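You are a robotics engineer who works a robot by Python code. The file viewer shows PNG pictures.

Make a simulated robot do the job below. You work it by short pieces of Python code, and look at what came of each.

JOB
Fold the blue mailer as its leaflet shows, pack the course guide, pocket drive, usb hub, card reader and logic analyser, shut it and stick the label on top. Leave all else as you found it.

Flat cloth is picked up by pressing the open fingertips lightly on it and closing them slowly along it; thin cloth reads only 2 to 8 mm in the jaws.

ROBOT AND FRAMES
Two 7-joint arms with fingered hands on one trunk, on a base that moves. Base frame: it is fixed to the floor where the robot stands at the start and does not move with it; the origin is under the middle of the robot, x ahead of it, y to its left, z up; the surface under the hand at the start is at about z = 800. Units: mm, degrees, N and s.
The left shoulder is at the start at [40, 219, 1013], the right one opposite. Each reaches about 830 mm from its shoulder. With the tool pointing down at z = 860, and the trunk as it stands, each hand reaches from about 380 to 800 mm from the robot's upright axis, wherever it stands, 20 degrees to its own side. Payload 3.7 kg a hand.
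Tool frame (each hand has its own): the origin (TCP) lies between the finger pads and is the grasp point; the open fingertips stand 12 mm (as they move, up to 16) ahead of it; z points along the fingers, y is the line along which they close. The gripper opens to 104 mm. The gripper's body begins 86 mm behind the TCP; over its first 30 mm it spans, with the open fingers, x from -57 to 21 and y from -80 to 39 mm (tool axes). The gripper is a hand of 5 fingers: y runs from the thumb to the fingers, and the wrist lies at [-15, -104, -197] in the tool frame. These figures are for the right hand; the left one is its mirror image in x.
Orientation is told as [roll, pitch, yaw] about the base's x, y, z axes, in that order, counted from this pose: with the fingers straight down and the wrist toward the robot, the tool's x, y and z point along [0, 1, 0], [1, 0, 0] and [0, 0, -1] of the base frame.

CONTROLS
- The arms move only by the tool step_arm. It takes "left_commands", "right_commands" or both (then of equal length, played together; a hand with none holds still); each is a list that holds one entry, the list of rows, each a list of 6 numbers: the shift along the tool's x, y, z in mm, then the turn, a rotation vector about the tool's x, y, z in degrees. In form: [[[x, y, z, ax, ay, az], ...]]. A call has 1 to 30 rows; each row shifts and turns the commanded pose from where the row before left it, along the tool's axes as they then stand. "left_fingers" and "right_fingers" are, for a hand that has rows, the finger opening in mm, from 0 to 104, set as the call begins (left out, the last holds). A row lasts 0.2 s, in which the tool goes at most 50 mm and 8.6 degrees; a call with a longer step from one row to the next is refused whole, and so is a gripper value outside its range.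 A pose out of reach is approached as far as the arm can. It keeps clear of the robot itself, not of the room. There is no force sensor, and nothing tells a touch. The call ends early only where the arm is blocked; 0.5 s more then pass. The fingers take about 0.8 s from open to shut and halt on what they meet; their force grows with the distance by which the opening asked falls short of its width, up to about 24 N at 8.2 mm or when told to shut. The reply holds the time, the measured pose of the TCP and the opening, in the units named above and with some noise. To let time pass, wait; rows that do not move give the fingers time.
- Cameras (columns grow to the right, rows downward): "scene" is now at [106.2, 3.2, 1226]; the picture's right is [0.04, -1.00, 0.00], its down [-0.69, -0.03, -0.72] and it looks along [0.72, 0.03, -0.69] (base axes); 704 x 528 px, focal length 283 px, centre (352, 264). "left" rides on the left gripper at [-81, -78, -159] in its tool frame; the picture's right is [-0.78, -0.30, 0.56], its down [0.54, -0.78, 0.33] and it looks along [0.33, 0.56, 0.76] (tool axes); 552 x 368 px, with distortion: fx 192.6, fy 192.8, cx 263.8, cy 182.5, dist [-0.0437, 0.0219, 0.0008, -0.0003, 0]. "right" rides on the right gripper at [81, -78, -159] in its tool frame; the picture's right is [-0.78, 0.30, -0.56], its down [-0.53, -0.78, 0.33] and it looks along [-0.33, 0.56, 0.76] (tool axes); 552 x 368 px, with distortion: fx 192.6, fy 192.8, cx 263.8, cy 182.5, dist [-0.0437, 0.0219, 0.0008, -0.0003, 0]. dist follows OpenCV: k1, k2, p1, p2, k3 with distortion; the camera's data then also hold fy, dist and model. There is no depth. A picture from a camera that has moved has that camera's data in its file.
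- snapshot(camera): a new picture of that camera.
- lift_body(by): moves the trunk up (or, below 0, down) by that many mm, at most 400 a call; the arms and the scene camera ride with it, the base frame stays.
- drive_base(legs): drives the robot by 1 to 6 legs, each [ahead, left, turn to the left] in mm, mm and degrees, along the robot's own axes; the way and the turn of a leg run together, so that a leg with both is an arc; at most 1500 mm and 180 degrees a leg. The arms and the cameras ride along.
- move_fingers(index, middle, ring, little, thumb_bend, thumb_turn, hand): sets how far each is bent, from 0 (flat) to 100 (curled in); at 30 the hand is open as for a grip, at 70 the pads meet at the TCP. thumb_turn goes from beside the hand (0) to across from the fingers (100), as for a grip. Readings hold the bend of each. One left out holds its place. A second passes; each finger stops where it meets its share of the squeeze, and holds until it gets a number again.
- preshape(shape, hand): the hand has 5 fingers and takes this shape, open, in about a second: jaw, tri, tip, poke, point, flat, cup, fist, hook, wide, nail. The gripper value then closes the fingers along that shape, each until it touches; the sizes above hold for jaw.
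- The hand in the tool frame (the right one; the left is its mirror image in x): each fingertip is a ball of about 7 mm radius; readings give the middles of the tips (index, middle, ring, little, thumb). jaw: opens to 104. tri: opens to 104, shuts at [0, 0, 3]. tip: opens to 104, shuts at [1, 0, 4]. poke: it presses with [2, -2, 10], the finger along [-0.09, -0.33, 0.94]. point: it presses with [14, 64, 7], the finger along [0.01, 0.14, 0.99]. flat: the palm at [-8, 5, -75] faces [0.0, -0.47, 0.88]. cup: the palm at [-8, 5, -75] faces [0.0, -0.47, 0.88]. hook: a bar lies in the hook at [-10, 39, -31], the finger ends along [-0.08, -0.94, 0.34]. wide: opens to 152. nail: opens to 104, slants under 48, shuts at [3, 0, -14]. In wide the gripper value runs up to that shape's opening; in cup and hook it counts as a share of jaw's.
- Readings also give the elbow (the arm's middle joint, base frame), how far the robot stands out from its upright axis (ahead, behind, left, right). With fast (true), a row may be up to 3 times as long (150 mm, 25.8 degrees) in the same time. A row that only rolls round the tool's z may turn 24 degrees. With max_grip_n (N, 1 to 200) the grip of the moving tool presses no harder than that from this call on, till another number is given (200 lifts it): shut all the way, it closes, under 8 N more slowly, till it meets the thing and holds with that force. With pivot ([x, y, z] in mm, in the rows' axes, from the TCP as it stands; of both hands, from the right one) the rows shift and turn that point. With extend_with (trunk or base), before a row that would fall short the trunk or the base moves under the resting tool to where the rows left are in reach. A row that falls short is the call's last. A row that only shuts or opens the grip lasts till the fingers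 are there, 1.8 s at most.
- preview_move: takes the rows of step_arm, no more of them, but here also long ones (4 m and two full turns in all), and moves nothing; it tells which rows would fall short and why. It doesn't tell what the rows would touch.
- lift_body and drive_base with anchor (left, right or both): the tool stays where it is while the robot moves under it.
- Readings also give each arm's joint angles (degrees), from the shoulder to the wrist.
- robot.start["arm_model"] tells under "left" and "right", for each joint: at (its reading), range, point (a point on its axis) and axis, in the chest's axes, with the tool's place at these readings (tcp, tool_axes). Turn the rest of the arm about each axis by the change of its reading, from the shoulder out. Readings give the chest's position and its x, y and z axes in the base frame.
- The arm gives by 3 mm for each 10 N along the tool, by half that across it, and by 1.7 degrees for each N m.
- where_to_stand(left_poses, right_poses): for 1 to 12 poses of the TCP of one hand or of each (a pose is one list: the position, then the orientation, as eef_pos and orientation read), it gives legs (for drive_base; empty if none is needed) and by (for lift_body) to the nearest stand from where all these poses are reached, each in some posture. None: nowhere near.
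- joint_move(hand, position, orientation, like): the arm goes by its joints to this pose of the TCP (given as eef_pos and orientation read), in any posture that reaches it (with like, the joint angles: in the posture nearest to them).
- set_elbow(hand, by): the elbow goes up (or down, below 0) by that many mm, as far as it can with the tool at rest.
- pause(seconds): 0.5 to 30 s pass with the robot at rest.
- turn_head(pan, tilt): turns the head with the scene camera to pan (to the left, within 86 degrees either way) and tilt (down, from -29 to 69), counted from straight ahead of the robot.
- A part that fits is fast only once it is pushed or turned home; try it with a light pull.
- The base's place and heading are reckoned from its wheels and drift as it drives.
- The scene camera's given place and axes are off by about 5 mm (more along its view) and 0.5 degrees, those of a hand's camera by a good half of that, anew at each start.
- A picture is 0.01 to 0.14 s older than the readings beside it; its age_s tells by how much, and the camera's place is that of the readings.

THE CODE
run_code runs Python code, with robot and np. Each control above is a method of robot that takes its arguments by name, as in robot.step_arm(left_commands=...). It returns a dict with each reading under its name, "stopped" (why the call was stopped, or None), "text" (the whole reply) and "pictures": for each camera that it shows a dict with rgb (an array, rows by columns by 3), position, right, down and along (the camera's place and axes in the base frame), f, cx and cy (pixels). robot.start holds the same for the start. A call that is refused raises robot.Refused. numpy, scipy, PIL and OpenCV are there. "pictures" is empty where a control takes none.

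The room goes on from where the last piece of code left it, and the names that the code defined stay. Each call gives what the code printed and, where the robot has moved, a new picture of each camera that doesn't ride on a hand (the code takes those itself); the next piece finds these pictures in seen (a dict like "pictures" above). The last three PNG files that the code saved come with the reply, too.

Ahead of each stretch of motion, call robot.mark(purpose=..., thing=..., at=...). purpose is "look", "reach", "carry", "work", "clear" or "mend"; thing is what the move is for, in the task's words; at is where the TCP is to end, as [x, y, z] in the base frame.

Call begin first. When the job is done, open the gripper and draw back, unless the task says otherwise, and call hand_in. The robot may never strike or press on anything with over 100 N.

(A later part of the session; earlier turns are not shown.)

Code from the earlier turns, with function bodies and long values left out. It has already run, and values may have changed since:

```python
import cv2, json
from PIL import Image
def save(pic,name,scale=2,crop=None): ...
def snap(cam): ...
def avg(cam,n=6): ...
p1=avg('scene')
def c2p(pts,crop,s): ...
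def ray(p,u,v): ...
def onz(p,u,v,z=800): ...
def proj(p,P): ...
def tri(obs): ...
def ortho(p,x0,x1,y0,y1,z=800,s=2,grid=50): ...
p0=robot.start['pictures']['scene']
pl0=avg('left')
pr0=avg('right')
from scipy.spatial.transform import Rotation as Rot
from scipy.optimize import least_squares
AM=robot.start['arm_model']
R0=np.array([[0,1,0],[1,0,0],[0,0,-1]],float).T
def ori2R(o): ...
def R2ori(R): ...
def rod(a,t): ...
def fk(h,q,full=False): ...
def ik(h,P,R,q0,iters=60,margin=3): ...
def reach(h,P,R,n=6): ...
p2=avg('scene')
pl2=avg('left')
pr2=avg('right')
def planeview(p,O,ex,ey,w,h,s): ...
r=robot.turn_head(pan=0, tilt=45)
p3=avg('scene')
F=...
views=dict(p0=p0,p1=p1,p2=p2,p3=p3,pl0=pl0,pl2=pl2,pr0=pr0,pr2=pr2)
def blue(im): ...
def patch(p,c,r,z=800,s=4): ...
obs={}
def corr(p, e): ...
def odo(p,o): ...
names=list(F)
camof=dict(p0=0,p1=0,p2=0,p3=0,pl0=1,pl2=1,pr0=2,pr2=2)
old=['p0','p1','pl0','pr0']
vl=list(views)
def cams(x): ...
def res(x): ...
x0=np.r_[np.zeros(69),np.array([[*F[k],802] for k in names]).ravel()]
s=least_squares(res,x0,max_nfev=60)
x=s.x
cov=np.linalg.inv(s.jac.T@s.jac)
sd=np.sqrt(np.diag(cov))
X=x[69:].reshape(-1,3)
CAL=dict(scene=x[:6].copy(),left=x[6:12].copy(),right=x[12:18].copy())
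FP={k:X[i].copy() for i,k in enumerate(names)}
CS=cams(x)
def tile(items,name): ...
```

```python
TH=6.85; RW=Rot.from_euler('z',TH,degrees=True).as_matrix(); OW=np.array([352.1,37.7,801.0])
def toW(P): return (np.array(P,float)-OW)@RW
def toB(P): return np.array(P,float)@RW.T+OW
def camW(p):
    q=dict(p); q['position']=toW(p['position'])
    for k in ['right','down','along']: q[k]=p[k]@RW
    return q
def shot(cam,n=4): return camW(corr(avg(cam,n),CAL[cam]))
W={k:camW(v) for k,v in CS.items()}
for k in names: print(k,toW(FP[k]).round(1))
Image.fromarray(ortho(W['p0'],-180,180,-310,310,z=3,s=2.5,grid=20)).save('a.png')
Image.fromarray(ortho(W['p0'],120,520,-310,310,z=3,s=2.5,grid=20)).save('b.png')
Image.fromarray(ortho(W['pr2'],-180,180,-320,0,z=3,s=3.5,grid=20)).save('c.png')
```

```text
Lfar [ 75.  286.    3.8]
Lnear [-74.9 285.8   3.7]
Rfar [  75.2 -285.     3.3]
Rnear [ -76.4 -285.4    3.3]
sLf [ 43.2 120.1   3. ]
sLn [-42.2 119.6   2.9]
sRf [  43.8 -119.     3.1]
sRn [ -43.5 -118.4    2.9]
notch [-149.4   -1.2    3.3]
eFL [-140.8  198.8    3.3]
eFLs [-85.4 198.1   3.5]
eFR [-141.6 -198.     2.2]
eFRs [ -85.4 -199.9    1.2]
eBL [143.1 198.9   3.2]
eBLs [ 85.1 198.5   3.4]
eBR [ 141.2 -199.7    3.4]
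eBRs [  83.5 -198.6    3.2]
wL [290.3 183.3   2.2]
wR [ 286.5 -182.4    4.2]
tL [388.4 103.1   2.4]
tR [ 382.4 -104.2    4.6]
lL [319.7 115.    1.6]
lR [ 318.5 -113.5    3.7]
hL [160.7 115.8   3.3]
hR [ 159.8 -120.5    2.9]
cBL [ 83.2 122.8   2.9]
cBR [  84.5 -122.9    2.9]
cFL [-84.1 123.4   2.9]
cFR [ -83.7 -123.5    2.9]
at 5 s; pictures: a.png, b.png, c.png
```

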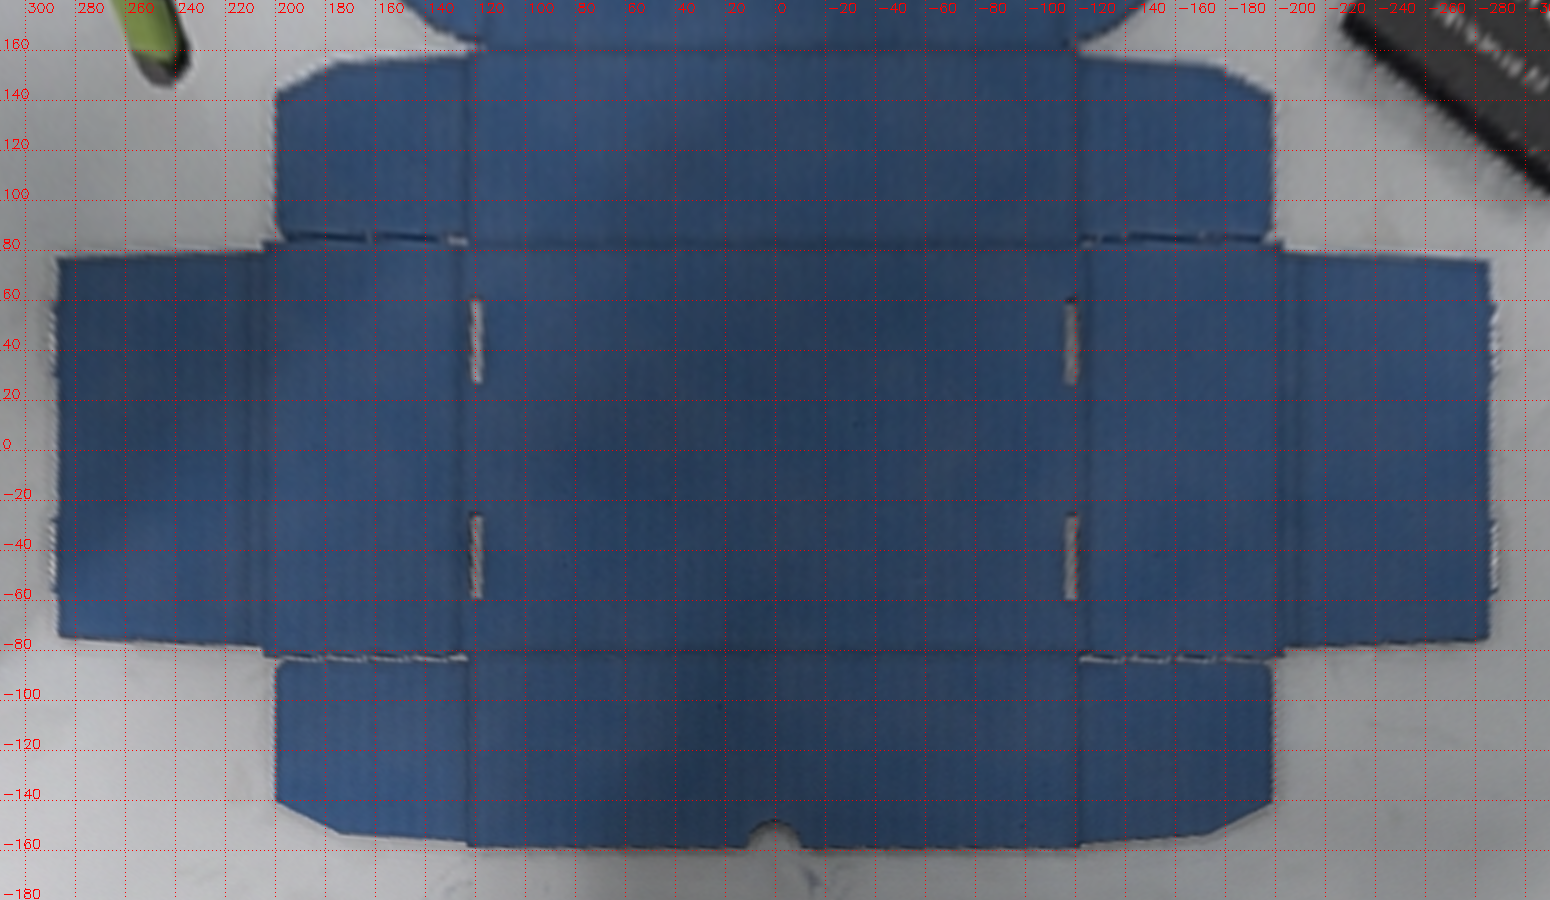

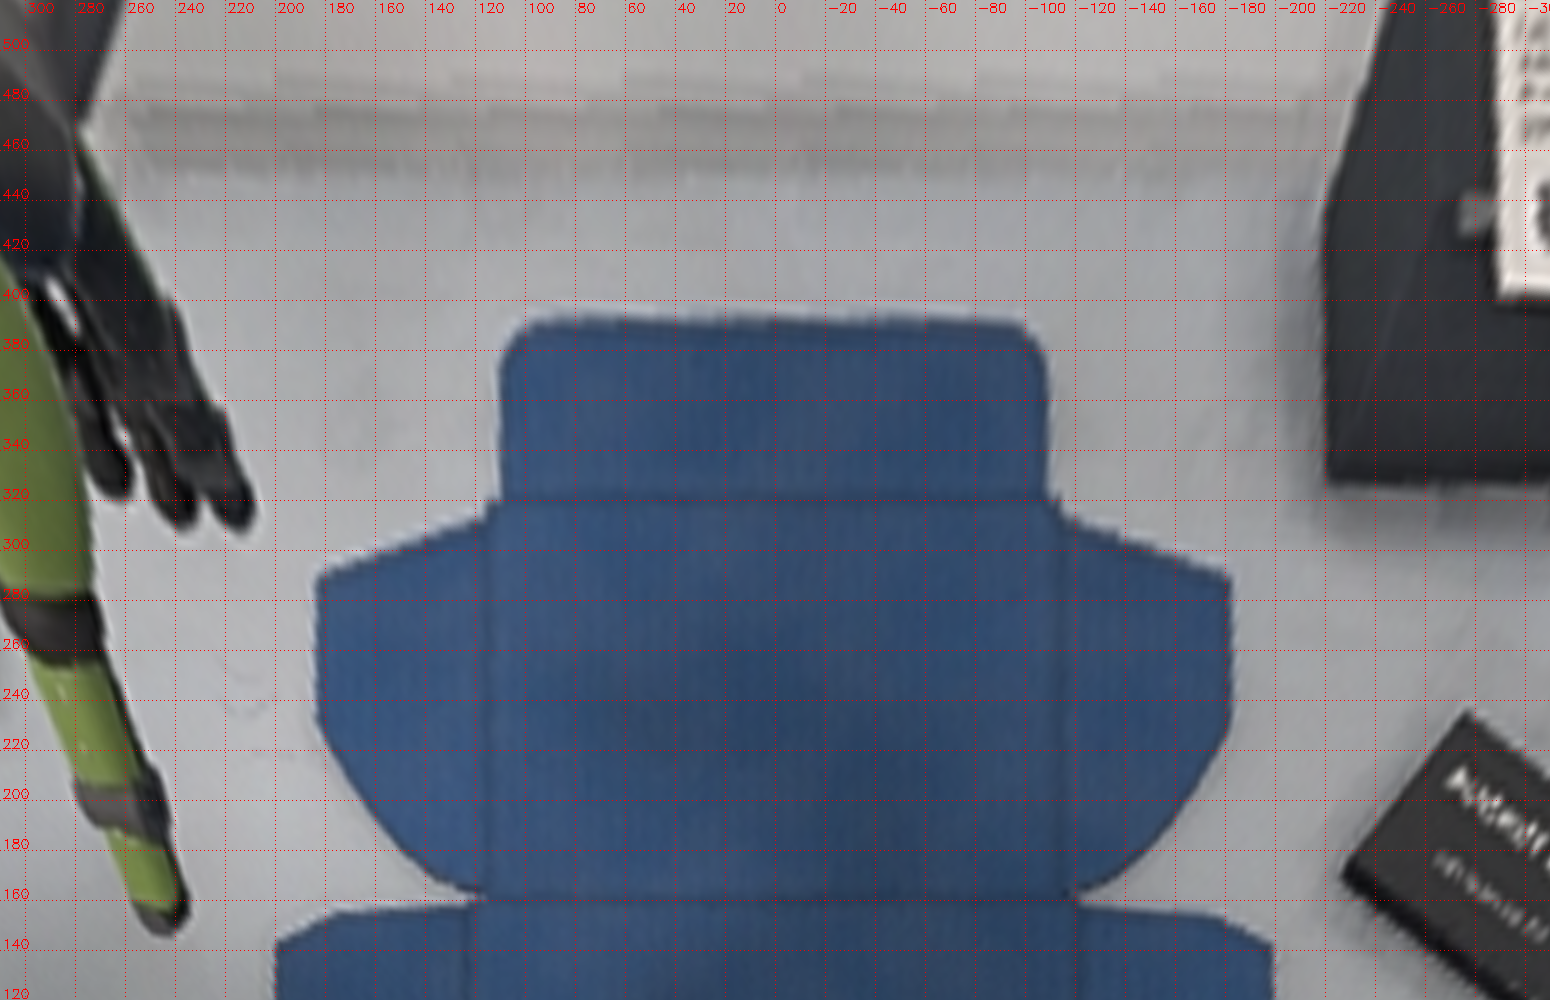

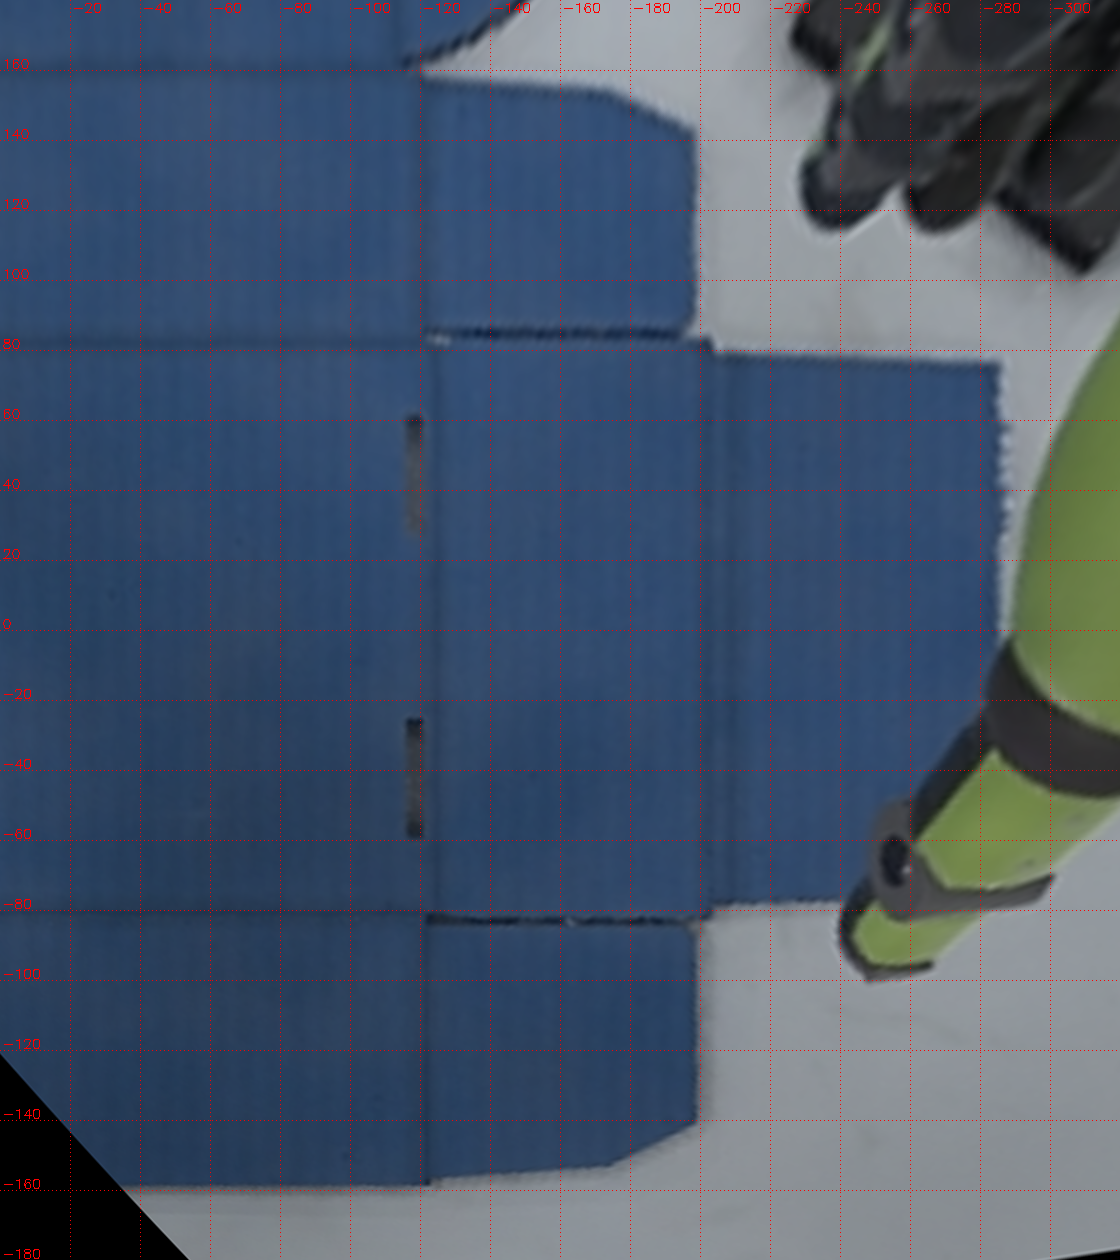

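```python
from scipy.spatial.transform import Slerp, RotationSpline
from scipy.interpolate import CubicSpline, PchipInterpolator
def Rx(a): return Rot.from_euler('x',a,degrees=True).as_matrix()
def Ry(a): return Rot.from_euler('y',a,degrees=True).as_matrix()
def Rz(a): return Rot.from_euler('z',a,degrees=True).as_matrix()
def Rw(yaw,tilt=0,lean=0): return Rz(yaw)@R0@Ry(lean)@Rx(-tilt)
def A(*a): return np.array(a,float)
ST=r
def meas(h,s=None):
    s=s or ST; return toW(s[h+'_eef_pos']),RW.T@ori2R(s[h+'_orientation'])
CMD={h:meas(h) for h in ['left','right']}
def ang(Ra,Rb): return np.degrees(Rot.from_matrix(Ra.T@Rb).magnitude())
def rows_of(start,poses):
    P,R=start; out=[]
    for p,r_ in poses:
        out.append([*(R.T@(p-P)),*np.degrees(Rot.from_matrix(R.T@r_).as_rotvec())]); P,R=p,r_
    return [[float(v) for v in row] for row in out]
def path(start,wps,v=40,w=7.5,n=None,ease=True):
    """smooth path through waypoints; wps = (pos,R[,speed of the stretch that ends there])"""
    Ps=[start[0]]+[np.array(q[0],float) for q in wps]; Rs=[start[1]]+[q[1] for q in wps]
    vs=[q[2] if len(q)>2 else v for q in wps]
    d=[max(np.linalg.norm(Ps[i+1]-Ps[i])/vs[i],ang(Rs[i],Rs[i+1])/w,.3) for i in range(len(wps))]
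    t=np.r_[0,np.cumsum(d)]
    fp=PchipInterpolator(t,np.array(Ps)); sl=Slerp(t,Rot.from_matrix(np.array(Rs)))
    N=n or int(np.ceil(t[-1]+(1 if ease else 0)))
    while True:
        wt=np.ones(N)
        if ease and N>2: wt[0]=wt[-1]=.5
        tt=np.minimum(np.cumsum(wt)/wt.sum()*t[-1],t[-1])
        poses=[(fp(x),sl(x).as_matrix()) for x in tt]
        rr=np.array(rows_of(start,poses))
        if n or (np.linalg.norm(rr[:,:3],axis=1).max()<49 and np.linalg.norm(rr[:,3:],axis=1).max()<8.5): return poses
        N+=1
def status(s=None):
    s=s or ST
    for h in ['left','right']:
        P,R=meas(h,s); Pc,Rc=CMD[h]
        print(h,'P',P.round(1),'err',(P-Pc).round(1),'rot err',np.degrees(Rot.from_matrix(R@Rc.T).as_rotvec()).round(1),'gap',s[h+'_finger_gap'],s[h+'_shape'],'elbow',toW(s[h+'_elbow']).round(),'q',s[h+'_joint angles'])
        print('    tips(tool)',s[h+'_fingertips'])
        T_=np.array(s[h+'_fingertips'])@R.T+P; print('    index',T_[0].round(1),'middle',T_[1].round(1),'thumb',T_[4].round(1))
    print('t',s['time_s'],'stopped',s['stopped'],'chest',toW(s['chest position']).round(1))
def go(left=None,right=None,lf=None,rf=None,show=True,**kw):
    global ST
    n=max(len(left or []),len(right or []))
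    seq={h:(list(p)+[p[-1]]*(n-len(p))) for h,p in (('left',left),('right',right)) if p}
    for i in range(0,n,30):
        a=dict(kw)
        for h,p in seq.items(): a[h+'_commands']=[rows_of(CMD[h],p[i:i+30])]
        if i==0:
            if lf is not None: a['left_fingers']=float(lf)
            if rf is not None: a['right_fingers']=float(rf)
        ST=robot.step_arm(**a)
        for h,p in seq.items(): CMD[h]=p[i:i+30][-1]
        if ST['stopped']:
            print('STOPPED',ST['stopped']); print(ST['text'][:600])
            break
    if show: status()
    return ST
def prev(left=None,right=None):
    n=max(len(left or []),len(right or [])); a={}
    for h,p in (('left',left),('right',right)):
        if p:
            p=list(p)+[p[-1]]*(n-len(p))
            if n>30: p=[p[i] for i in np.linspace(0,n-1,30).round().astype(int)]
            a[h+'_commands']=[rows_of(CMD[h],p)]
    o=robot.preview_move(**a); print(o['text']); return o
def mark(purpose,thing,P): robot.mark(purpose=purpose,thing=thing,at=[float(round(v)) for v in toB(P)])
status()
for yaw,tilt in [(0,15),(20,20),(0,30),(30,30)]:
    print(yaw,tilt); o=prev(right=path(CMD['right'],[(A(-150,-70,20),Rw(yaw,tilt))]))
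print(o.keys())
o=prev(left=path(CMD['left'],[(A(25,70,15),Rw(-20))]))
```

```text
left P [-50.6 222.9 121.3] err [0. 0. 0.] rot err [0. 0. 0.] gap 103.5 jaw elbow [-343.  448.  410.] q [-25.4, 133.3, 34.9, 125.6, 86.1, -51.8, 71.1]
    tips(tool) [[-6.1, 57.8, 3.3], [11.1, 58.6, 3.8], [28.0, 60.1, -0.2], [42.6, 57.6, -18.9], [-0.1, -58.9, 2.2]]
    index [  7.2 217.1 117.8] middle [  8.  234.3 117.3] thumb [-109.5  222.6  119.3]
right P [ -40.1 -190.   133.8] err [0. 0. 0.] rot err [0. 0. 0.] gap 103.9 jaw elbow [-230. -438.  179.] q [78.1, 48.1, -49.4, 122.5, -116.0, 105.8, -120.6]
    tips(tool) [[6.3, 58.3, 2.3], [-10.9, 59.2, 4.6], [-28.2, 59.1, -0.2], [-43.3, 57.7, -19.5], [0.1, -59.0, 3.0]]
    index [  18.1 -183.6  131.4] middle [  19.1 -200.8  129.1] thumb [ -99.1 -189.9  130.9]
t 5.0 stopped None chest [-490.3    4.5  211. ]
0 15
right hand would fall short: row 4, 5, 6 (row 4: joint 4 at its end (1 is at the shoulder); short by 20.0 mm and 2.0 degrees; the last pose is in reach with the trunk moved by 100.0 mm; with extend_with the robot looks for a place from which the rows are in reach)
right fingertips at the last pose, as now bent (base frame): [[266.0, -37.0, 834.0], [270.0, -54.0, 834.0], [271.0, -71.0, 837.0], [266.0, -87.0, 855.0], [155.0, -57.0, 805.0]]
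20 20
right hand would fall short: row 4, 5, 6 (row 4: joint 4 at its end (1 is at the shoulder); short by 37.0 mm and 5.0 degrees; the last pose is in reach with the trunk moved by 150.0 mm; with extend_with the robot looks for a place from which the rows are in reach)
right fingertips at the last pose, as now bent (base frame): [[257.0, -19.0, 839.0], [266.0, -34.0, 839.0], [273.0, -50.0, 842.0], [272.0, -67.0, 860.0], [162.0, -75.0, 800.0]]
0 30
right hand would fall short: row 3, 4, 5, 6 (row 3: joint 4 at its end (1 is at the shoulder); short by 11.0 mm and 2.0 degrees; the last pose is in reach with the trunk moved by 100.0 mm; with extend_with the robot looks for a place from which the rows are in reach)
right fingertips at the last pose, as now bent (base frame): [[261.0, -38.0, 849.0], [264.0, -55.0, 848.0], [264.0, -72.0, 852.0], [255.0, -88.0, 867.0], [161.0, -56.0, 791.0]]
30 30
right hand would fall short: row 4, 5, 6, 7 (row 4: joint 4 at its end (1 is at the shoulder); short by 28.0 mm and 6.0 degrees; the last pose is in reach with the trunk moved by 100.0 mm; with extend_with the robot looks for a place from which the rows are in reach)
right fingertips at the last pose, as now bent (base frame): [[248.0, -14.0, 849.0], [260.0, -27.0, 848.0], [268.0, -42.0, 852.0], [268.0, -60.0, 867.0], [171.0, -80.0, 791.0]]
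dict_keys(['stopped', 'text', 'right hand would fall short', 'right fingertips at the last pose, as now bent (base frame)', 'pictures'])
left hand would fall short: row 7 (row 7: joint 1, 2 at its end (1 is at the shoulder); short by 17.0 mm and 1.0 degrees; another posture of the arm reaches the last pose; with extend_with the robot looks for a place from which the rows are in reach)
left fingertips at the last pose, as now bent (base frame): [[422.0, 90.0, 814.0], [427.0, 106.0, 813.0], [432.0, 123.0, 817.0], [432.0, 138.0, 836.0], [310.0, 123.0, 815.0]]
at 5 s; pictures: scene
```

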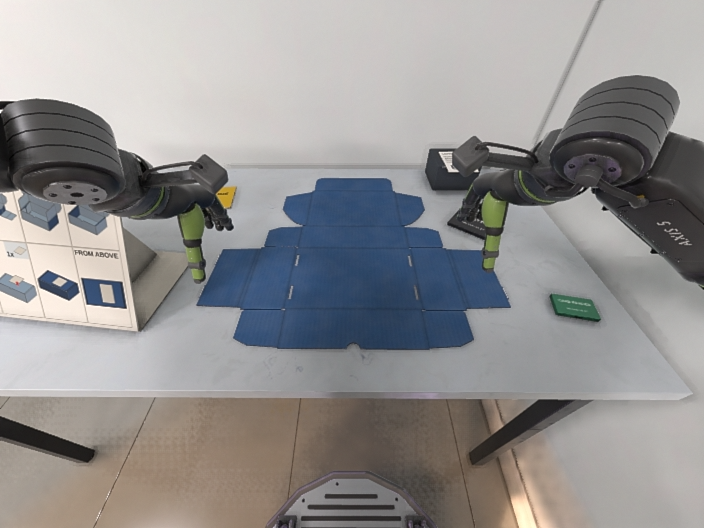

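```python
def chestW(s=None):
    s=s or ST; return toW(s['chest position']),RW.T@np.array(s['chest axes']).T
def ikW(h,P,R,q0,dch=(0,0,0),**k):
    c,C=chestW(); return ik(h,C.T@(np.array(P,float)-c-dch),C.T@R,q0,**k)
def jointsW(h,q,dch=(0,0,0)):
    c,C=chestW(); _,_,pts,_=fk(h,q,True); return pts@C.T+c+dch
def centre(h,P,R,q0,dch=(0,0,0),steps=25):
    rg=np.array(AM[h]['range']); mid=rg.mean(1); half=(rg[:,1]-rg[:,0])/2
    q,e=ikW(h,P,R,q0,dch)
    if e>1: return q,e
    for i in range(steps):
        p,r_,pts,axs=fk(h,q,True); J=np.vstack([np.cross(axs,p-pts).T,200*axs.T])
        nv=np.linalg.svd(J)[2][-1]; z=(q-mid)/half; g=(z**5/half)@nv
        q2,e2=ikW(h,P,R,q-np.sign(g)*nv*max(1,10*.85**i),dch,iters=8)
        if e2<1: q,e=q2,e2
    return q,e
tests=dict(front=((-150,-70,20),Rw(0,25)),hold=((0,-60,15),Rw(20)),side=((0,-270,20),Rw(90,25)),wing=((250,-170,20),Rw(60,25)),roll=((0,-100,140),Rw(90)),press=((0,-122,45),Rw(90)),ear0=((-82,-170,50),Rw(0)),ear1=((-35,-110,50),Rw(110)),lid=((50,-150,200),Rw(45,50)))
for lift in [0,100,200]:
    print('lift',lift)
    for k,(P,R) in tests.items():
        q,e=centre('right',P,R,[40,40,-30,100,30,-80,30],(0,0,lift))
        print('  ',k,q.round(),round(e,1),'elbow',jointsW('right',q,(0,0,lift))[3].round())
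```

```text
lift 0
   front [  15.   -2.  -55.  141.  -46. -112.   27.] 42.2 elbow [-356. -186.  -90.]
   hold [ 84.  37. -83. 112.  56. -74.  59.] 0.3 elbow [-185. -387.  188.]
   side [ 55.  52. -39.  69. 124. -91. -78.] 0.1 elbow [-274. -457.  106.]
   wing [ 74.  17. -35.  25.  95. -66. -72.] 25.4 elbow [-151. -296.  145.]
   roll [ 93.  37. -72.  83. 115. -83. -40.] 0.0 elbow [-187. -390.  234.]
   press [ 80.  42. -70.  88. 109. -77. -46.] 0.0 elbow [-203. -411.  177.]
   ear0 [ 94.  57. -86. 136.  61. -87.  79.] 0.2 elbow [-260. -468.  226.]
   ear1 [ 84.  39. -74.  88. 117. -84. -61.] 0.0 elbow [-194. -400.  188.]
   lid [ 44.  48. -19. 112.  80. -42.  -7.] 0.0 elbow [-286. -445.   68.]
lift 100
   front [  9.  26. -64. 141. -37. -93.  58.] 4.0 elbow [-396. -336.   23.]
   hold [ 67.  36. -81. 109.  41. -70.  57.] 0.1 elbow [-201. -383.  209.]
   side [ 46.  47. -37.  62. 119. -89. -89.] 0.3 elbow [-278. -438.  165.]
   wing [ 65.  16. -35.  25.  99. -60. -81.] 41.7 elbow [-164. -291.  197.]
   roll [ 80.  39. -70.  88. 107. -76. -43.] 0.3 elbow [-195. -399.  274.]
   press [ 67.  41. -68.  87. 101. -71. -52.] 0.3 elbow [-215. -407.  220.]
   ear0 [ 66.  56. -78. 134.  39. -85.  78.] 0.2 elbow [-271. -466.  236.]
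   ear1 [ 71.  39. -73.  87. 109. -78. -67.] 0.3 elbow [-204. -398.  233.]
   lid [ 25.  38. -10. 112.  80. -41. -25.] 0.1 elbow [-326. -409.   93.]
lift 200
   front [-11.  22. -50. 126. -47. -66.  61.] 0.0 elbow [-497. -322.  116.]
   hold [ 46.  31. -70. 100.  26. -64.  48.] 0.0 elbow [-244. -361.  220.]
   side [  43.   38.  -36.   44.  113.  -90. -105.] 0.0 elbow [-263. -399.  233.]
   wing [ 56.  14. -34.  25. 102. -54. -90.] 73.8 elbow [-184. -281.  253.]
   roll [ 66.  38. -67.  86.  98. -71. -49.] 0.3 elbow [-208. -394.  313.]
   press [ 54.  36. -63.  79.  93. -68. -60.] 0.1 elbow [-230. -386.  261.]
   ear0 [ 43.  52. -73. 126.  20. -77.  74.] 0.3 elbow [-303. -454.  264.]
   ear1 [ 59.  35. -71.  80. 101. -74. -75.] 0.3 elbow [-216. -381.  277.]
   lid [ 42.  61. -60. 104.  12.   7.  54.] 0.0 elbow [-330. -483.  292.]
at 5 s; pictures: none, as the robot has not moved
```

```python
def simjm(h,q1,dch,q0=None):
    q0=np.array(q0 if q0 is not None else ST[h+'_joint angles']); c,C=chestW()
    for t in np.linspace(0,1,9):
        q=q0+(q1-q0)*t; P,R,pts,_=fk(h,q,True); f=lambda p:(C@p+c+dch).round()
        cam=P+R@A(81 if h=='right' else -81,-78,-159)
        print('  %.2f'%t,'tcp',f(P),'wrist',f(pts[5]),'elbow',f(pts[3]),'cam',f(cam))
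dch=A(0,0,140)
qL,e=centre('left',A(25,75,90),Rw(-25),[40,40,-30,100,30,-80,30],dch); print(qL,e); simjm('left',qL,dch)
qR,e=centre('right',A(-150,-80,90),Rw(0,15),[40,40,-30,100,30,-80,30],dch); print(qR,e); simjm('right',qR,dch)
for k,(P,R) in dict(a=((-150,-70,20),Rw(0,20)),b=((-150,-70,20),Rw(0,30)),c=((-150,-100,20),Rw(0,30)),d=((-150,-40,20),Rw(0,30))).items():
    q,e=centre('right',P,R,qR,dch); print(k,q.round(),e,jointsW('right',q,dch)[[3,5]].round())
```

```text
[ 72.07  35.97 -79.07 104.9   50.11 -66.87  46.55] 0.051386561168952766
  0.00 tcp [-51. 222. 262.] wrist [-156.  237.  459.] elbow [-340.  447.  549.] cam [-129.  141.  421.]
  0.12 tcp [-40. 322. 273.] wrist [-160.  323.  462.] elbow [-395.  492.  513.] cam [-112.  233.  431.]
  0.25 tcp [-44. 390. 251.] wrist [-169.  390.  437.] elbow [-430.  523.  456.] cam [-108.  305.  415.]
  0.38 tcp [-46. 413. 205.] wrist [-169.  426.  392.] elbow [-439.  539.  390.] cam [-103.  342.  377.]
  0.50 tcp [-35. 390. 152.] wrist [-151.  423.  340.] elbow [-420.  539.  325.] cam [-90. 336. 331.]
  0.62 tcp [-14. 327. 110.] wrist [-120.  383.  299.] elbow [-377.  523.  274.] cam [-70. 289. 293.]
  0.75 tcp [  7. 242.  88.] wrist [-87. 313. 278.] elbow [-317.  492.  246.] cam [-57. 211. 270.]
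  0.88 tcp [ 20. 152.  84.] wrist [-65. 225. 277.] elbow [-253.  448.  246.] cam [-59. 120. 259.]
  1.00 tcp [25. 75. 90.] wrist [-63. 133. 287.] elbow [-195.  394.  272.] cam [-80.  35. 249.]
[  20.41   17.65  -56.91  141.    -19.54 -112.     50.  ] 23.12796647669281
  0.00 tcp [ -40. -190.  274.] wrist [-145. -205.  472.] elbow [-230. -440.  318.] cam [-118. -109.  434.]
  0.12 tcp [-81. -41. 266.] wrist [-144. -181.  429.] elbow [-222. -425.  286.] cam [-128.  -77.  451.]
  0.25 tcp [-147.   56.  323.] wrist [-150. -158.  388.] elbow [-220. -408.  251.] cam [-116.  -83.  456.]
  0.38 tcp [-172.   78.  410.] wrist [-164. -138.  351.] elbow [-224. -391.  216.] cam [-88. -98. 415.]
  0.50 tcp [-134.   45.  463.] wrist [-182. -120.  319.] elbow [-234. -373.  181.] cam [-81. -91. 334.]
  0.62 tcp [-64.  -5. 436.] wrist [-205. -104.  293.] elbow [-251. -354.  148.] cam [-116.  -58.  256.]
  0.75 tcp [-20. -42. 331.] wrist [-231.  -90.  273.] elbow [-273. -335.  117.] cam [-177.  -17.  217.]
  0.88 tcp [-45. -59. 194.] wrist [-258.  -79.  258.] elbow [-301. -315.   90.] cam [-224.   13.  215.]
  1.00 tcp [-137.  -69.   82.] wrist [-285.  -70.  250.] elbow [-333. -295.   67.] cam [-247.   23.  214.]
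a [-11.  15. -44. 137. -37. -77.  41.] 0.03175998669331358 [[-494. -281.   44.]
 [-316.  -85.  170.]]
b [-13.  20. -50. 135. -50. -68.  54.] 0.030632509466013876 [[-505. -311.   54.]
 [-339.  -85.  139.]]
c [-14.  26. -46. 137. -47. -67.  57.] 0.030564337022696397 [[-509. -343.   67.]
 [-339. -115.  139.]]
d [-11.  15. -53. 131. -53. -70.  53.] 0.03074100035059248 [[-499. -283.   45.]
 [-339.  -55.  139.]]
at 5 s; pictures: none, as the robot has not moved
```

```python
# leaflet as a point cloud in W
a_,b_=np.meshgrid(np.linspace(0,1,25),np.linspace(386,826,30))
LEAF=np.c_[183+150*a_.ravel(),b_.ravel(),800+267*a_.ravel()]
LEAF=np.r_[LEAF,np.c_[183+195*a_.ravel(),b_.ravel(),np.full(a_.size,804)], np.c_[333+40*a_.ravel(),np.clip(b_.ravel(),470,740),1000-200*a_.ravel()]]
LEAF=toW(LEAF)
from scipy.spatial import cKDTree
LT=cKDTree(LEAF)
def handsph(h):
    s=[(6,59,3,9),(-28,60,0,9),(-43,57,-19,9),(0,-60,2,9),(6,50,-35,11),(-40,48,-45,11),(5,28,-72,16),(-40,25,-80,16),(0,-52,-35,11),(0,-45,-75,18),(-15,-15,-105,36),(-15,-45,-125,42),(-15,-72,-155,48),(-15,-104,-197,52),(81,-78,-159,26),(40,-78,-160,14)]
    s=np.array(s,float)
    if h=='left': s[:,0]*=-1
    return s
def armsph(h,q,dch=(0,0,0)):
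    c,C=chestW(); P,R,pts,_=fk(h,q,True); s=handsph(h)
    X_=np.r_[s[:,:3]@R.T+P,[pts[3]+(pts[5]-pts[3])*t for t in np.linspace(0,1,7)],[pts[1]+(pts[3]-pts[1])*t for t in np.linspace(.3,1,4)]]
    return X_@C.T+c+dch,np.r_[s[:,3],[55]*11]
def sweep(h,q0,q1,dch,other=None):
    c,C=chestW(); cl=1e9; dev=0; zmin=1e9; oc=1e9
    Pa,Pb=fk(h,q0)[0],fk(h,q1)[0]
    for t in np.linspace(0,1,15):
        q=q0+(q1-q0)*t; X_,rad=armsph(h,q,dch); cl=min(cl,(LT.query(X_)[0]-rad).min()); zmin=min(zmin,(X_[:16,2]-rad[:16]).min())
        P=fk(h,q)[0]; d=Pb-Pa; s_=np.clip((P-Pa)@d/(d@d),0,1); dev=max(dev,np.linalg.norm(P-Pa-s_*d))
        if other is not None: oc=min(oc,(np.linalg.norm(X_[:,None]-other[0][None],axis=2)-rad[:,None]-other[1][None]).min())
    return np.round([cl,dev,zmin,oc])
def swivels(h,P,R,q0,dch,step=12,n=14):
    q,e=ikW(h,P,R,q0,dch)
    if e>1: return []
    out=[q]
    for sg in (1,-1):
        qq=q.copy(); last=None
        for i in range(n):
            p,r_,pts,axs=fk(h,qq,True); J=np.vstack([np.cross(axs,p-pts).T,200*axs.T]); nv=np.linalg.svd(J)[2][-1]
            if last is None: nv=nv*sg*np.sign(nv[0])
            elif nv@last<0: nv=-nv
            q2,e=ikW(h,P,R,qq+nv*step,dch,iters=8)
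            if e>1 or np.abs(q2-qq).max()<2: break
            qq=q2; last=nv; out.append(qq)
    return out
qL0=np.array(ST['left_joint angles']); qR0=np.array(ST['right_joint angles'])
for lift in [140,200]:
  dch=A(0,0,lift)
  for P,R in [((25,75,90),Rw(-25)),((0,75,200),Rw(-25)),((-30,60,260),Rw(-25)),((-80,80,200),Rw(-25)),((-80,80,120),Rw(-25))]:
    res_=[(sweep('left',qL0,q,dch,armsph('right',qR0,dch)),q.round()) for q in swivels('left',A(*P),R,qL,dch)[::2]]
    res_.sort(key=lambda a:-a[0][0]); print(lift,P,res_[:2])
```

```text
140 (25, 75, 90) [(array([ -8., 172.,  73., 181.]), array([ 108.,   29., -127.,  105.,   59.,  -39.,   71.])), (array([-10., 162.,  67., 173.]), array([ 117.,   21., -140.,  105.,   58.,  -28.,   82.]))]
140 (0, 75, 200) [(array([ -3., 136., 177., 107.]), array([ 132.,   26., -134.,  111.,   82.,  -35.,   64.])), (array([ -4., 127., 169.,  99.]), array([ 139.,   19., -144.,  111.,   87.,  -25.,   66.]))]
140 (-30, 60, 260) [(array([  5., 118., 228.,  73.]), array([ 149.,   19., -141.,  114.,  103.,  -29.,   57.])), (array([ -1., 153., 201.,  78.]), array([102.,  37., -84., 114.,  75., -76.,  56.]))]
140 (-80, 80, 200) [(array([  7., 115., 182., 111.]), array([ 146.,   23., -143.,  129.,   71.,  -29.,   87.])), (array([  5., 122., 188., 120.]), array([ 136.,   32., -131.,  129.,   72.,  -42.,   79.]))]
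140 (-80, 80, 120) [(array([ -2., 136., 108., 146.]), array([ 124.,   29., -136.,  129.,   48.,  -42.,   96.])), (array([ -2., 199.,  67., 172.]), array([  37.,   23.,  -37.,  129.,   32., -104.,   32.]))]
200 (25, 75, 90) [(array([ -6., 204.,  76., 198.]), array([  90.,   32., -114.,  101.,   48.,  -45.,   67.])), (array([ -7., 184.,  68., 195.]), array([ 109.,   19., -141.,  101.,   44.,  -28.,   93.]))]
200 (0, 75, 200) [(array([ -2., 166., 182., 145.]), array([ 103.,   37., -108.,  112.,   62.,  -55.,   62.])), (array([ -3., 145., 180., 134.]), array([ 125.,   24., -137.,  112.,   66.,  -32.,   78.]))]
200 (-30, 60, 260) [(array([ 11., 120., 233.,  85.]), array([ 142.,   16., -144.,  117.,   80.,  -25.,   78.])), (array([  9., 129., 242.,  93.]), array([ 133.,   25., -132.,  117.,   78.,  -37.,   73.]))]
200 (-80, 80, 200) [(array([ 15., 131., 188., 138.]), array([ 127.,   30., -135.,  130.,   54.,  -42.,   92.])), (array([ 14., 141., 188., 150.]), array([ 116.,   37., -122.,  130.,   56.,  -53.,   82.]))]
200 (-80, 80, 120) [(array([ -1., 155., 108., 178.]), array([ 115.,   26., -140.,  127.,   34.,  -44.,  106.])), (array([ -3., 197., 100., 198.]), array([ 58.,  42., -75., 127.,  37., -77.,  56.]))]
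at 5 s; pictures: none, as the robot has not moved
```

```python
for lift in [150]:
  dch=A(0,0,lift)
  ends=[]
  for P,R in [((25,75,110),Rw(-25)),((0,75,200),Rw(-25))]:
      ends+=[(P,q) for q in swivels('left',A(*P),R,qL,dch)[::3] if q[2]>-115 and q[0]>50]
  for P0,R0_ in [((-50,120,271),Rw(0)),((-50,80,300),Rw(0)),((-50,222,400),Rw(0)),((-50,120,380),Rw(0)),((-30,100,330),Rw(-10))]:
      q0,e=ikW('left',A(*P0),R0_,qL0,dch)
      res_=[(sweep('left',q0,q,dch,armsph('right',qR0,dch)),P,q.round()) for P,q in ends]
      print(P0,q0.round(),round(e,1))
      for P in [(25,75,110),(0,75,200)]:
          rr=sorted([x_ for x_ in res_ if x_[1]==P],key=lambda a:-a[0][0]); print('    ',rr[0])
  print('right')
  for P,R in [((-110,-130,150),Rw(0,0)),((-100,-190,150),Rw(10,10)),((-150,-100,60),Rw(0,20)),((-40,-190,250),Rw(0,30)),((-60,-190,200),Rw(0,40))]:
      res_=[(sweep('right',qR0,q,dch,armsph('left',qL0,dch)),q.round()) for q in swivels('right',A(*P),R,A(30,30,-50,130,0,-90,50),dch)[::2]]
      res_.sort(key=lambda a:a[0][1]); print(P,res_[:2])
```

```text
(-50, 120, 271) [-43. 144.  59. 123.  83. -64.  86.] 0.2
     (array([-10., 322.,  88.,  97.]), (25, 75, 110), array([  92.,   36., -103.,  105.,   57.,  -54.,   57.]))
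     (array([ -6., 298., 166.,  97.]), (0, 75, 200), array([101.,  38., -97., 112.,  69., -63.,  55.]))
(-50, 80, 300) [-63. 144.  87. 119.  79. -85.  84.] 7.8
     (array([-19., 402.,  75.,  68.]), (25, 75, 110), array([ 73.,  36., -79., 105.,  51., -68.,  46.]))
     (array([ -7., 423., 109.,  68.]), (0, 75, 200), array([  55.,   21.,  -38.,  112.,   42., -102.,   29.]))
(-50, 222, 400) [-16. 137.  42. 111. 110. -63.  51.] 0.0
     (array([-17., 250.,  98., 177.]), (25, 75, 110), array([  92.,   36., -103.,  105.,   57.,  -54.,   57.]))
     (array([ -3., 212., 188., 115.]), (0, 75, 200), array([101.,  38., -97., 112.,  69., -63.,  55.]))
(-50, 120, 380) [-36. 144.  67. 111.  99. -74.  71.] 0.0
     (array([-17., 379.,  74., 124.]), (25, 75, 110), array([ 55.,  30., -55., 105.,  43., -81.,  34.]))
     (array([ -4., 333., 170., 115.]), (0, 75, 200), array([ 82.,  37., -73., 112.,  61., -78.,  48.]))
(-30, 100, 330) [-44. 144.  67. 113.  92. -65.  66.] 0.0
     (array([-16., 369.,  94.,  98.]), (25, 75, 110), array([  92.,   36., -103.,  105.,   57.,  -54.,   57.]))
     (array([ -5., 340., 177.,  98.]), (0, 75, 200), array([101.,  38., -97., 112.,  69., -63.,  55.]))
right
(-110, -130, 150) [(array([328., 325., 138.,  24.]), array([ 77.,  48., -80., 140.,  47., -96.,  87.])), (array([304., 325., 138.,   6.]), array([ 91.,  48., -95., 140.,  50., -88.,  94.]))]
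(-100, -190, 150) []
(-150, -100, 60) []
(-40, -190, 250) []
(-60, -190, 200) []
at 5 s; pictures: none, as the robot has not moved
```

```python
dch=A(0,0,210)
for P,R in [((0,100,335),Rw(-25)),((20,100,335),Rw(-25,20)),((0,100,300),Rw(-25,20)),((-50,120,335),Rw(-15,30))]:
    res_=[(sweep('left',qL0,q,dch,armsph('right',qR0,dch)),q.round()) for q in swivels('left',A(*P),R,qL,dch)[::2]]
    res_.sort(key=lambda a:a[1][0]); print(P)
    for x_ in res_[::2]: print('    ',x_)
print('right')
for P,R in [((-40,-130,300),Rw(30,40)),((-40,-150,330),Rw(45,50)),((-60,-130,250),Rw(30,30)),((-80,-130,200),Rw(20,20)),((-100,-100,150),Rw(0,15)),((-20,-60,330),Rw(50,45))]:
    res_=[(sweep('right',qR0,q,dch,armsph('left',qL0,dch)),q.round()) for q in swivels('right',A(*P),R,A(60,30,-50,120,60,-60,30),dch)[::2]]
    res_.sort(key=lambda a:a[0][1]); print(P,res_[:2])
```

```text
(0, 100, 335)
     (array([  1., 197., 246., 117.]), array([  63.,   19.,  -30.,  109.,   48., -112.,   26.]))
     (array([  1., 178., 263., 117.]), array([ 79.,  34., -53., 109.,  64., -94.,  39.]))
     (array([ 11., 166., 275., 117.]), array([103.,  42., -85., 109.,  78., -73.,  46.]))
     (array([ 19., 151., 282., 117.]), array([ 128.,   38., -117.,  109.,   90.,  -52.,   49.]))
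     (array([ 32., 126., 287., 109.]), array([ 147.,   24., -144.,  109.,  109.,  -29.,   43.]))
(20, 100, 335)
     (array([ 11., 216., 223., 143.]), array([  43.,  -15.,    2.,  121.,    7., -111.,  -16.]))
     (array([  8., 186., 237., 143.]), array([  47.,   11.,  -16.,  121.,   29., -102.,   11.]))
     (array([ 18., 166., 259., 143.]), array([ 59.,  34., -38., 121.,  44., -85.,  34.]))
     (array([ 30., 161., 276., 143.]), array([ 83.,  48., -68., 121.,  52., -68.,  50.]))
     (array([ 33., 161., 287., 143.]), array([ 110.,   49., -101.,  121.,   54.,  -52.,   64.]))
     (array([ 35., 153., 297., 143.]), array([ 135.,   41., -131.,  121.,   51.,  -35.,   82.]))
(0, 100, 300)
     (array([ -4., 201., 198., 156.]), array([  35.,  -13.,   -1.,  126.,    8., -108.,  -15.]))
     (array([ -2., 175., 215., 156.]), array([ 39.,  13., -17., 126.,  28., -99.,  13.]))
     (array([ -2., 159., 236., 156.]), array([ 54.,  37., -40., 126.,  40., -82.,  37.]))
     (array([  7., 157., 252., 156.]), array([ 78.,  50., -70., 126.,  46., -67.,  55.]))
     (array([ 13., 159., 263., 156.]), array([ 106.,   51., -103.,  126.,   46.,  -53.,   70.]))
     (array([ 16., 154., 267., 155.]), array([ 131.,   42., -132.,  126.,   39.,  -39.,   91.]))
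(-50, 120, 335)
right
(-40, -130, 300) [(array([348., 182., 251., 112.]), array([ 129.,   63., -144.,  141.,  -12.,  -40.,  113.])), (array([355., 187., 251., 106.]), array([ 117.,   68., -130.,  141.,   -5.,  -39.,  101.]))]
(-40, -150, 330) [(array([402.,  80., 268., 193.]), array([ 80.,  82., -90., 131., -39.,  -6., 122.])), (array([403.,  95., 268., 180.]), array([ 70.,  82., -79., 131., -26.,  -5., 109.]))]
(-60, -130, 250) [(array([345., 212., 209., 108.]), array([ 118.,   63., -136.,  141.,    2.,  -41.,   98.])), (array([350., 220., 209., 102.]), array([ 106.,   68., -121.,  141.,    8.,  -41.,   87.]))]
(-80, -130, 200) []
(-100, -100, 150) [(array([317., 303., 124.,  16.]), array([  38.,   37.,  -66.,  140.,    1., -101.,   71.])), (array([317., 305., 124.,  14.]), array([  52.,   40.,  -80.,  140.,    6., -100.,   83.]))]
(-20, -60, 330) [(array([336.,  99., 277., 114.]), array([ 109.,   60., -118.,  127.,  -22.,  -16.,  116.])), (array([341., 118., 277., 100.]), array([ 102.,   62., -109.,  127.,   -9.,  -15.,  100.]))]
at 5 s; pictures: none, as the robot has not moved
```

```python
dch=A(0,0,215)
for P,R in [((20,110,375),Rw(-25,25))]:
    res_=[(sweep('left',qL0,q,dch,armsph('right',qR0,dch)),q.round()) for q in swivels('left',A(*P),R,qL,dch)[::2]]
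    res_.sort(key=lambda a:a[1][0]); print(P)
    for x_ in res_: print('    ',x_)
print('right')
for P,R in [((20,-130,300),Rw(30,35)),((0,-110,280),Rw(35,35)),((0,-110,300),Rw(40,40)),((0,-120,260),Rw(30,40))]:
    res_=[(sweep('right',qR0,q,dch,armsph('left',qL0,dch)),q.round()) for q in swivels('right',A(*P),R,A(60,50,-60,120,20,-50,70),dch)[::2]]
    res_.sort(key=lambda a:a[1][0]); print(P)
    for x_ in res_[1::2]: print('    ',x_)
```

```text
(20, 110, 375)
     (array([ 35., 201., 257., 154.]), array([  47.,   -8.,   -0.,  123.,   15., -110.,   -9.]))
     (array([ 34., 185., 264., 154.]), array([  48.,    5.,   -9.,  123.,   26., -105.,    5.]))
     (array([ 41., 220., 255., 154.]), array([  48.,  -20.,    8.,  123.,    4., -112.,  -22.]))
     (array([ 38., 172., 273., 154.]), array([ 51.,  18., -18., 123.,  35., -97.,  18.]))
     (array([ 45., 163., 283., 154.]), array([ 57.,  31., -29., 123.,  42., -88.,  29.]))
     (array([ 53., 158., 293., 154.]), array([ 66.,  41., -42., 123.,  48., -79.,  39.]))
     (array([ 59., 157., 301., 154.]), array([ 78.,  48., -57., 123.,  51., -70.,  47.]))
     (array([ 61., 158., 303., 154.]), array([ 84.,  50., -65., 123.,  52., -66.,  50.]))
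     (array([ 62., 161., 308., 154.]), array([ 98.,  53., -82., 123.,  53., -58.,  57.]))
     (array([ 62., 162., 312., 154.]), array([112.,  53., -99., 123.,  54., -51.,  63.]))
     (array([ 61., 159., 315., 154.]), array([ 126.,   50., -115.,  123.,   53.,  -43.,   71.]))
     (array([ 60., 157., 319., 154.]), array([ 138.,   45., -130.,  123.,   50.,  -35.,   81.]))
     (array([ 59., 153., 322., 149.]), array([ 146.,   38., -142.,  123.,   43.,  -28.,   95.]))
right
(20, -130, 300)
     (array([357., 371., 255.,  38.]), array([ 26.,   6.,   3., 127.,  35., -83., -12.]))
     (array([365., 314., 255.,  56.]), array([ 29.,  35., -16., 127.,  40., -64.,  14.]))
     (array([369., 269., 255.,  75.]), array([ 46.,  56., -42., 127.,  37., -48.,  37.]))
     (array([367., 250., 255.,  74.]), array([ 65.,  63., -66., 127.,  32., -40.,  53.]))
     (array([356., 232., 255.,  75.]), array([ 92.,  64., -98., 127.,  22., -34.,  72.]))
     (array([335., 215., 255.,  99.]), array([ 117.,   60., -127.,  127.,    7.,  -31.,   96.]))
(0, -110, 280)
     (array([357., 330., 235.,  50.]), array([ 22.,  22.,  -8., 129.,  42., -70.,  -1.]))
     (array([364., 302., 235.,  58.]), array([ 26.,  36., -18., 129.,  43., -59.,  12.]))
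     (array([368., 262., 235.,  71.]), array([ 43.,  56., -44., 129.,  37., -43.,  36.]))
     (array([365., 243., 235.,  75.]), array([ 62.,  63., -67., 129.,  30., -36.,  52.]))
     (array([350., 221., 235.,  81.]), array([ 88.,  64., -98., 129.,  17., -31.,  73.]))
     (array([331., 197., 235., 105.]), array([ 112.,   60., -126.,  129.,    0.,  -29.,   99.]))
(0, -110, 300)
     (array([359., 364., 251.,  41.]), array([ 22.,   7.,   4., 127.,  48., -79., -19.]))
     (array([368., 305., 251.,  63.]), array([ 25.,  36., -14., 127.,  52., -54.,   3.]))
     (array([376., 260., 251.,  80.]), array([ 40.,  57., -39., 127.,  46., -35.,  26.]))
     (array([373., 227., 251.,  87.]), array([ 63.,  66., -68., 127.,  32., -26.,  49.]))
     (array([359., 196., 251., 100.]), array([ 87.,  67., -96., 127.,  14., -22.,  74.]))
     (array([346., 163., 251., 123.]), array([ 108.,   64., -121.,  127.,   -8.,  -21.,  101.]))
     (array([333., 141., 251., 134.]), array([ 126.,   56., -143.,  127.,  -31.,  -25.,  131.]))
(0, -120, 260)
     (array([350., 367., 211.,  30.]), array([ 13.,  -5.,   8., 131.,  34., -76., -27.]))
     (array([357., 282., 211.,  59.]), array([ 17.,  37., -18., 131.,  32., -50.,  16.]))
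     (array([359., 240., 211.,  80.]), array([ 33.,  56., -42., 131.,  19., -40.,  46.]))
     (array([355., 223., 211.,  89.]), array([ 50.,  63., -63., 131.,   9., -37.,  65.]))
     (array([340., 207., 211., 104.]), array([ 77.,  65., -94., 131.,  -4., -36.,  86.]))
     (array([326., 196., 211., 116.]), array([ 103.,   61., -124.,  131.,  -16.,  -39.,  108.]))
at 5 s; pictures: none, as the robot has not moved
```

```python
def sync():
    for h in ['left','right']: CMD[h]=meas(h)
def jmove(h,P,R,like):
    global ST
    ST=robot.joint_move(hand=h,position=[float(v) for v in toB(P)],orientation=[float(v) for v in R2ori(RW@R)],like=[float(v) for v in like])
    CMD[h]=(np.array(P,float),R)
mark('reach','blue mailer',(0,-110,300))
ST=robot.lift_body(by=215); sync(); status()
jmove('right',A(0,-110,300),Rw(40,40),[108,64,-121,127,-8,-21,101]); status()
qLe=A(84,50,-65,123,52,-66,50)
print(sweep('left',np.array(ST['left_joint angles']),qLe,A(0,0,0),armsph('right',ST['right_joint angles'])))
```

```text
left P [-51.1 222.6 336. ] err [0. 0. 0.] rot err [0. 0. 0.] gap 103.5 jaw elbow [-343.  450.  624.] q [-25.1, 133.1, 34.8, 125.8, 86.3, -51.9, 70.9]
    tips(tool) [[-6.1, 57.8, 3.3], [11.1, 58.6, 3.8], [28.0, 60.1, -0.2], [42.6, 57.6, -18.9], [-0.1, -58.9, 2.2]]
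    index [  6.7 216.7 332.5] middle [  7.4 233.9 332. ] thumb [-110.   222.2  334. ]
right P [ -40.5 -189.   347.6] err [0. 0. 0.] rot err [0. 0. 0.] gap 103.9 jaw elbow [-232. -441.  392.] q [78.2, 48.1, -49.3, 122.8, -115.9, 106.0, -120.5]
    tips(tool) [[6.3, 58.3, 2.3], [-10.9, 59.2, 4.6], [-28.2, 59.1, -0.2], [-43.3, 57.7, -19.5], [0.1, -59.0, 3.0]]
    index [  17.8 -182.7  345.2] middle [  18.7 -199.9  342.9] thumb [ -99.5 -189.   344.7]
t 8.2 stopped None chest [-488.5    5.2  424.9]
left P [-50.9 222.2 335.9] err [ 0.3 -0.4 -0.1] rot err [ 0.1 -0.1 -0.1] gap 103.5 jaw elbow [-341.  446.  626.] q [-25.1, 133.3, 34.4, 125.9, 86.0, -51.5, 71.3]
    tips(tool) [[-6.1, 57.8, 3.3], [11.1, 58.6, 3.8], [28.0, 60.1, -0.2], [42.6, 57.6, -18.9], [-0.1, -58.9, 2.2]]
    index [  6.9 216.2 332.5] middle [  7.7 233.4 332. ] thumb [-109.8  221.9  333.8]
right P [ -7.8 -75.4 311.6] err [-7.8 34.6 11.6] rot err [ -9.3 -12.5  10.9] gap 103.7 jaw elbow [-287. -485.  460.] q [104.2, 61.3, -114.6, 127.3, -11.4, -16.8, 87.4]
    tips(tool) [[6.3, 58.3, 2.3], [-10.9, 59.2, 4.6], [-28.2, 59.1, -0.2], [-43.3, 57.7, -19.5], [0.1, -59.0, 3.0]]
    index [  8.1 -30.6 346. ] middle [ 22.6 -39.6 349.5] thumb [ -25.7 -114.7  271.3]
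t 13.5 stopped stopped (right hand): the arm was blocked; the commanded pose is now the measured one chest [-489.5    4.   427.7]
[ 62. 156. 305. 115.]
at 14 s; pictures: scene
```

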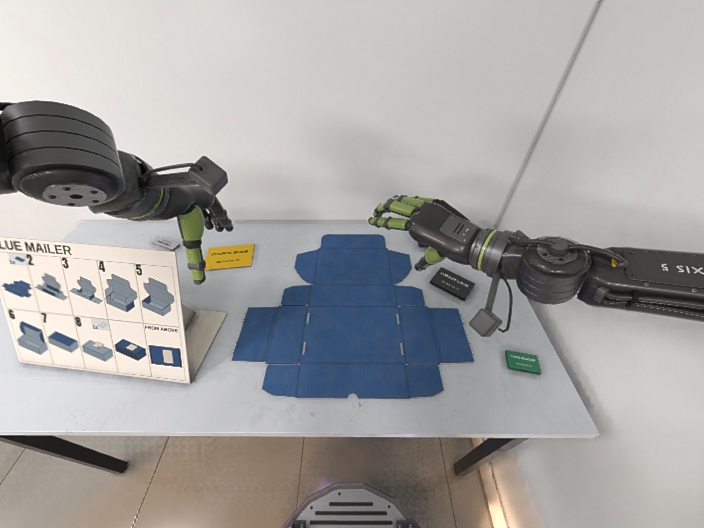

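```python
print(ST['text']); CMD['right']=meas('right')
p4=shot('scene'); pr4=shot('right'); pl4=shot('left')
save(p4,'a.png',2); save(pr4,'b.png',2); tile([(p4,(350,170,620,360),5)],'c.png')
```

```text
time_s: 13.5
left_eef_pos: [275.1, 252.2, 1136.9]
left_orientation: [0.0, 0.1, 7.0]
left_finger_gap: 103.5
left_shape: jaw
left_bend: [30.0, 30.0, 30.0, 30.0, 30.0, 97.0]
left_fingertips: [[-6.1, 57.8, 3.3], [11.1, 58.6, 3.8], [28.0, 60.1, -0.2], [42.6, 57.6, -18.9], [-0.1, -58.9, 2.2]]
left_joint angles: [-25.1, 133.3, 34.4, 125.9, 86.0, -51.5, 71.3]
left_elbow: [-39.3, 439.6, 1427.2]
right_eef_pos: [353.3, -38.1, 1112.6]
right_orientation: [-20.4, -40.3, 71.1]
right_finger_gap: 103.7
right_shape: jaw
right_bend: [30.0, 30.0, 30.0, 30.0, 30.0, 97.0]
right_fingertips: [[6.3, 58.3, 2.3], [-10.9, 59.2, 4.6], [-28.2, 59.1, -0.2], [-43.3, 57.7, -19.5], [0.1, -59.0, 3.0]]
right_joint angles: [104.2, 61.3, -114.6, 127.3, -11.4, -16.8, 87.4]
right_elbow: [125.5, -478.3, 1261.2]
trunk travel left (down, up): [-466.0, 5.0]
robot x, y, heading: [-141.0, -21.0, 7.0]
stands out: [536.0, 292.0, 519.0, 559.0]
chest position: [-134.4, -16.7, 1228.7]
chest axes: [[0.9927, 0.1206, -0.0024], [-0.1206, 0.9927, -0.0002], [0.0023, 0.0004, 1.0]]
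head pan, tilt: [0.1, 44.9]
stopped (right hand): the arm was blocked; the commanded pose is now the measured one
at 14 s; pictures: a.png, b.png, c.png
```

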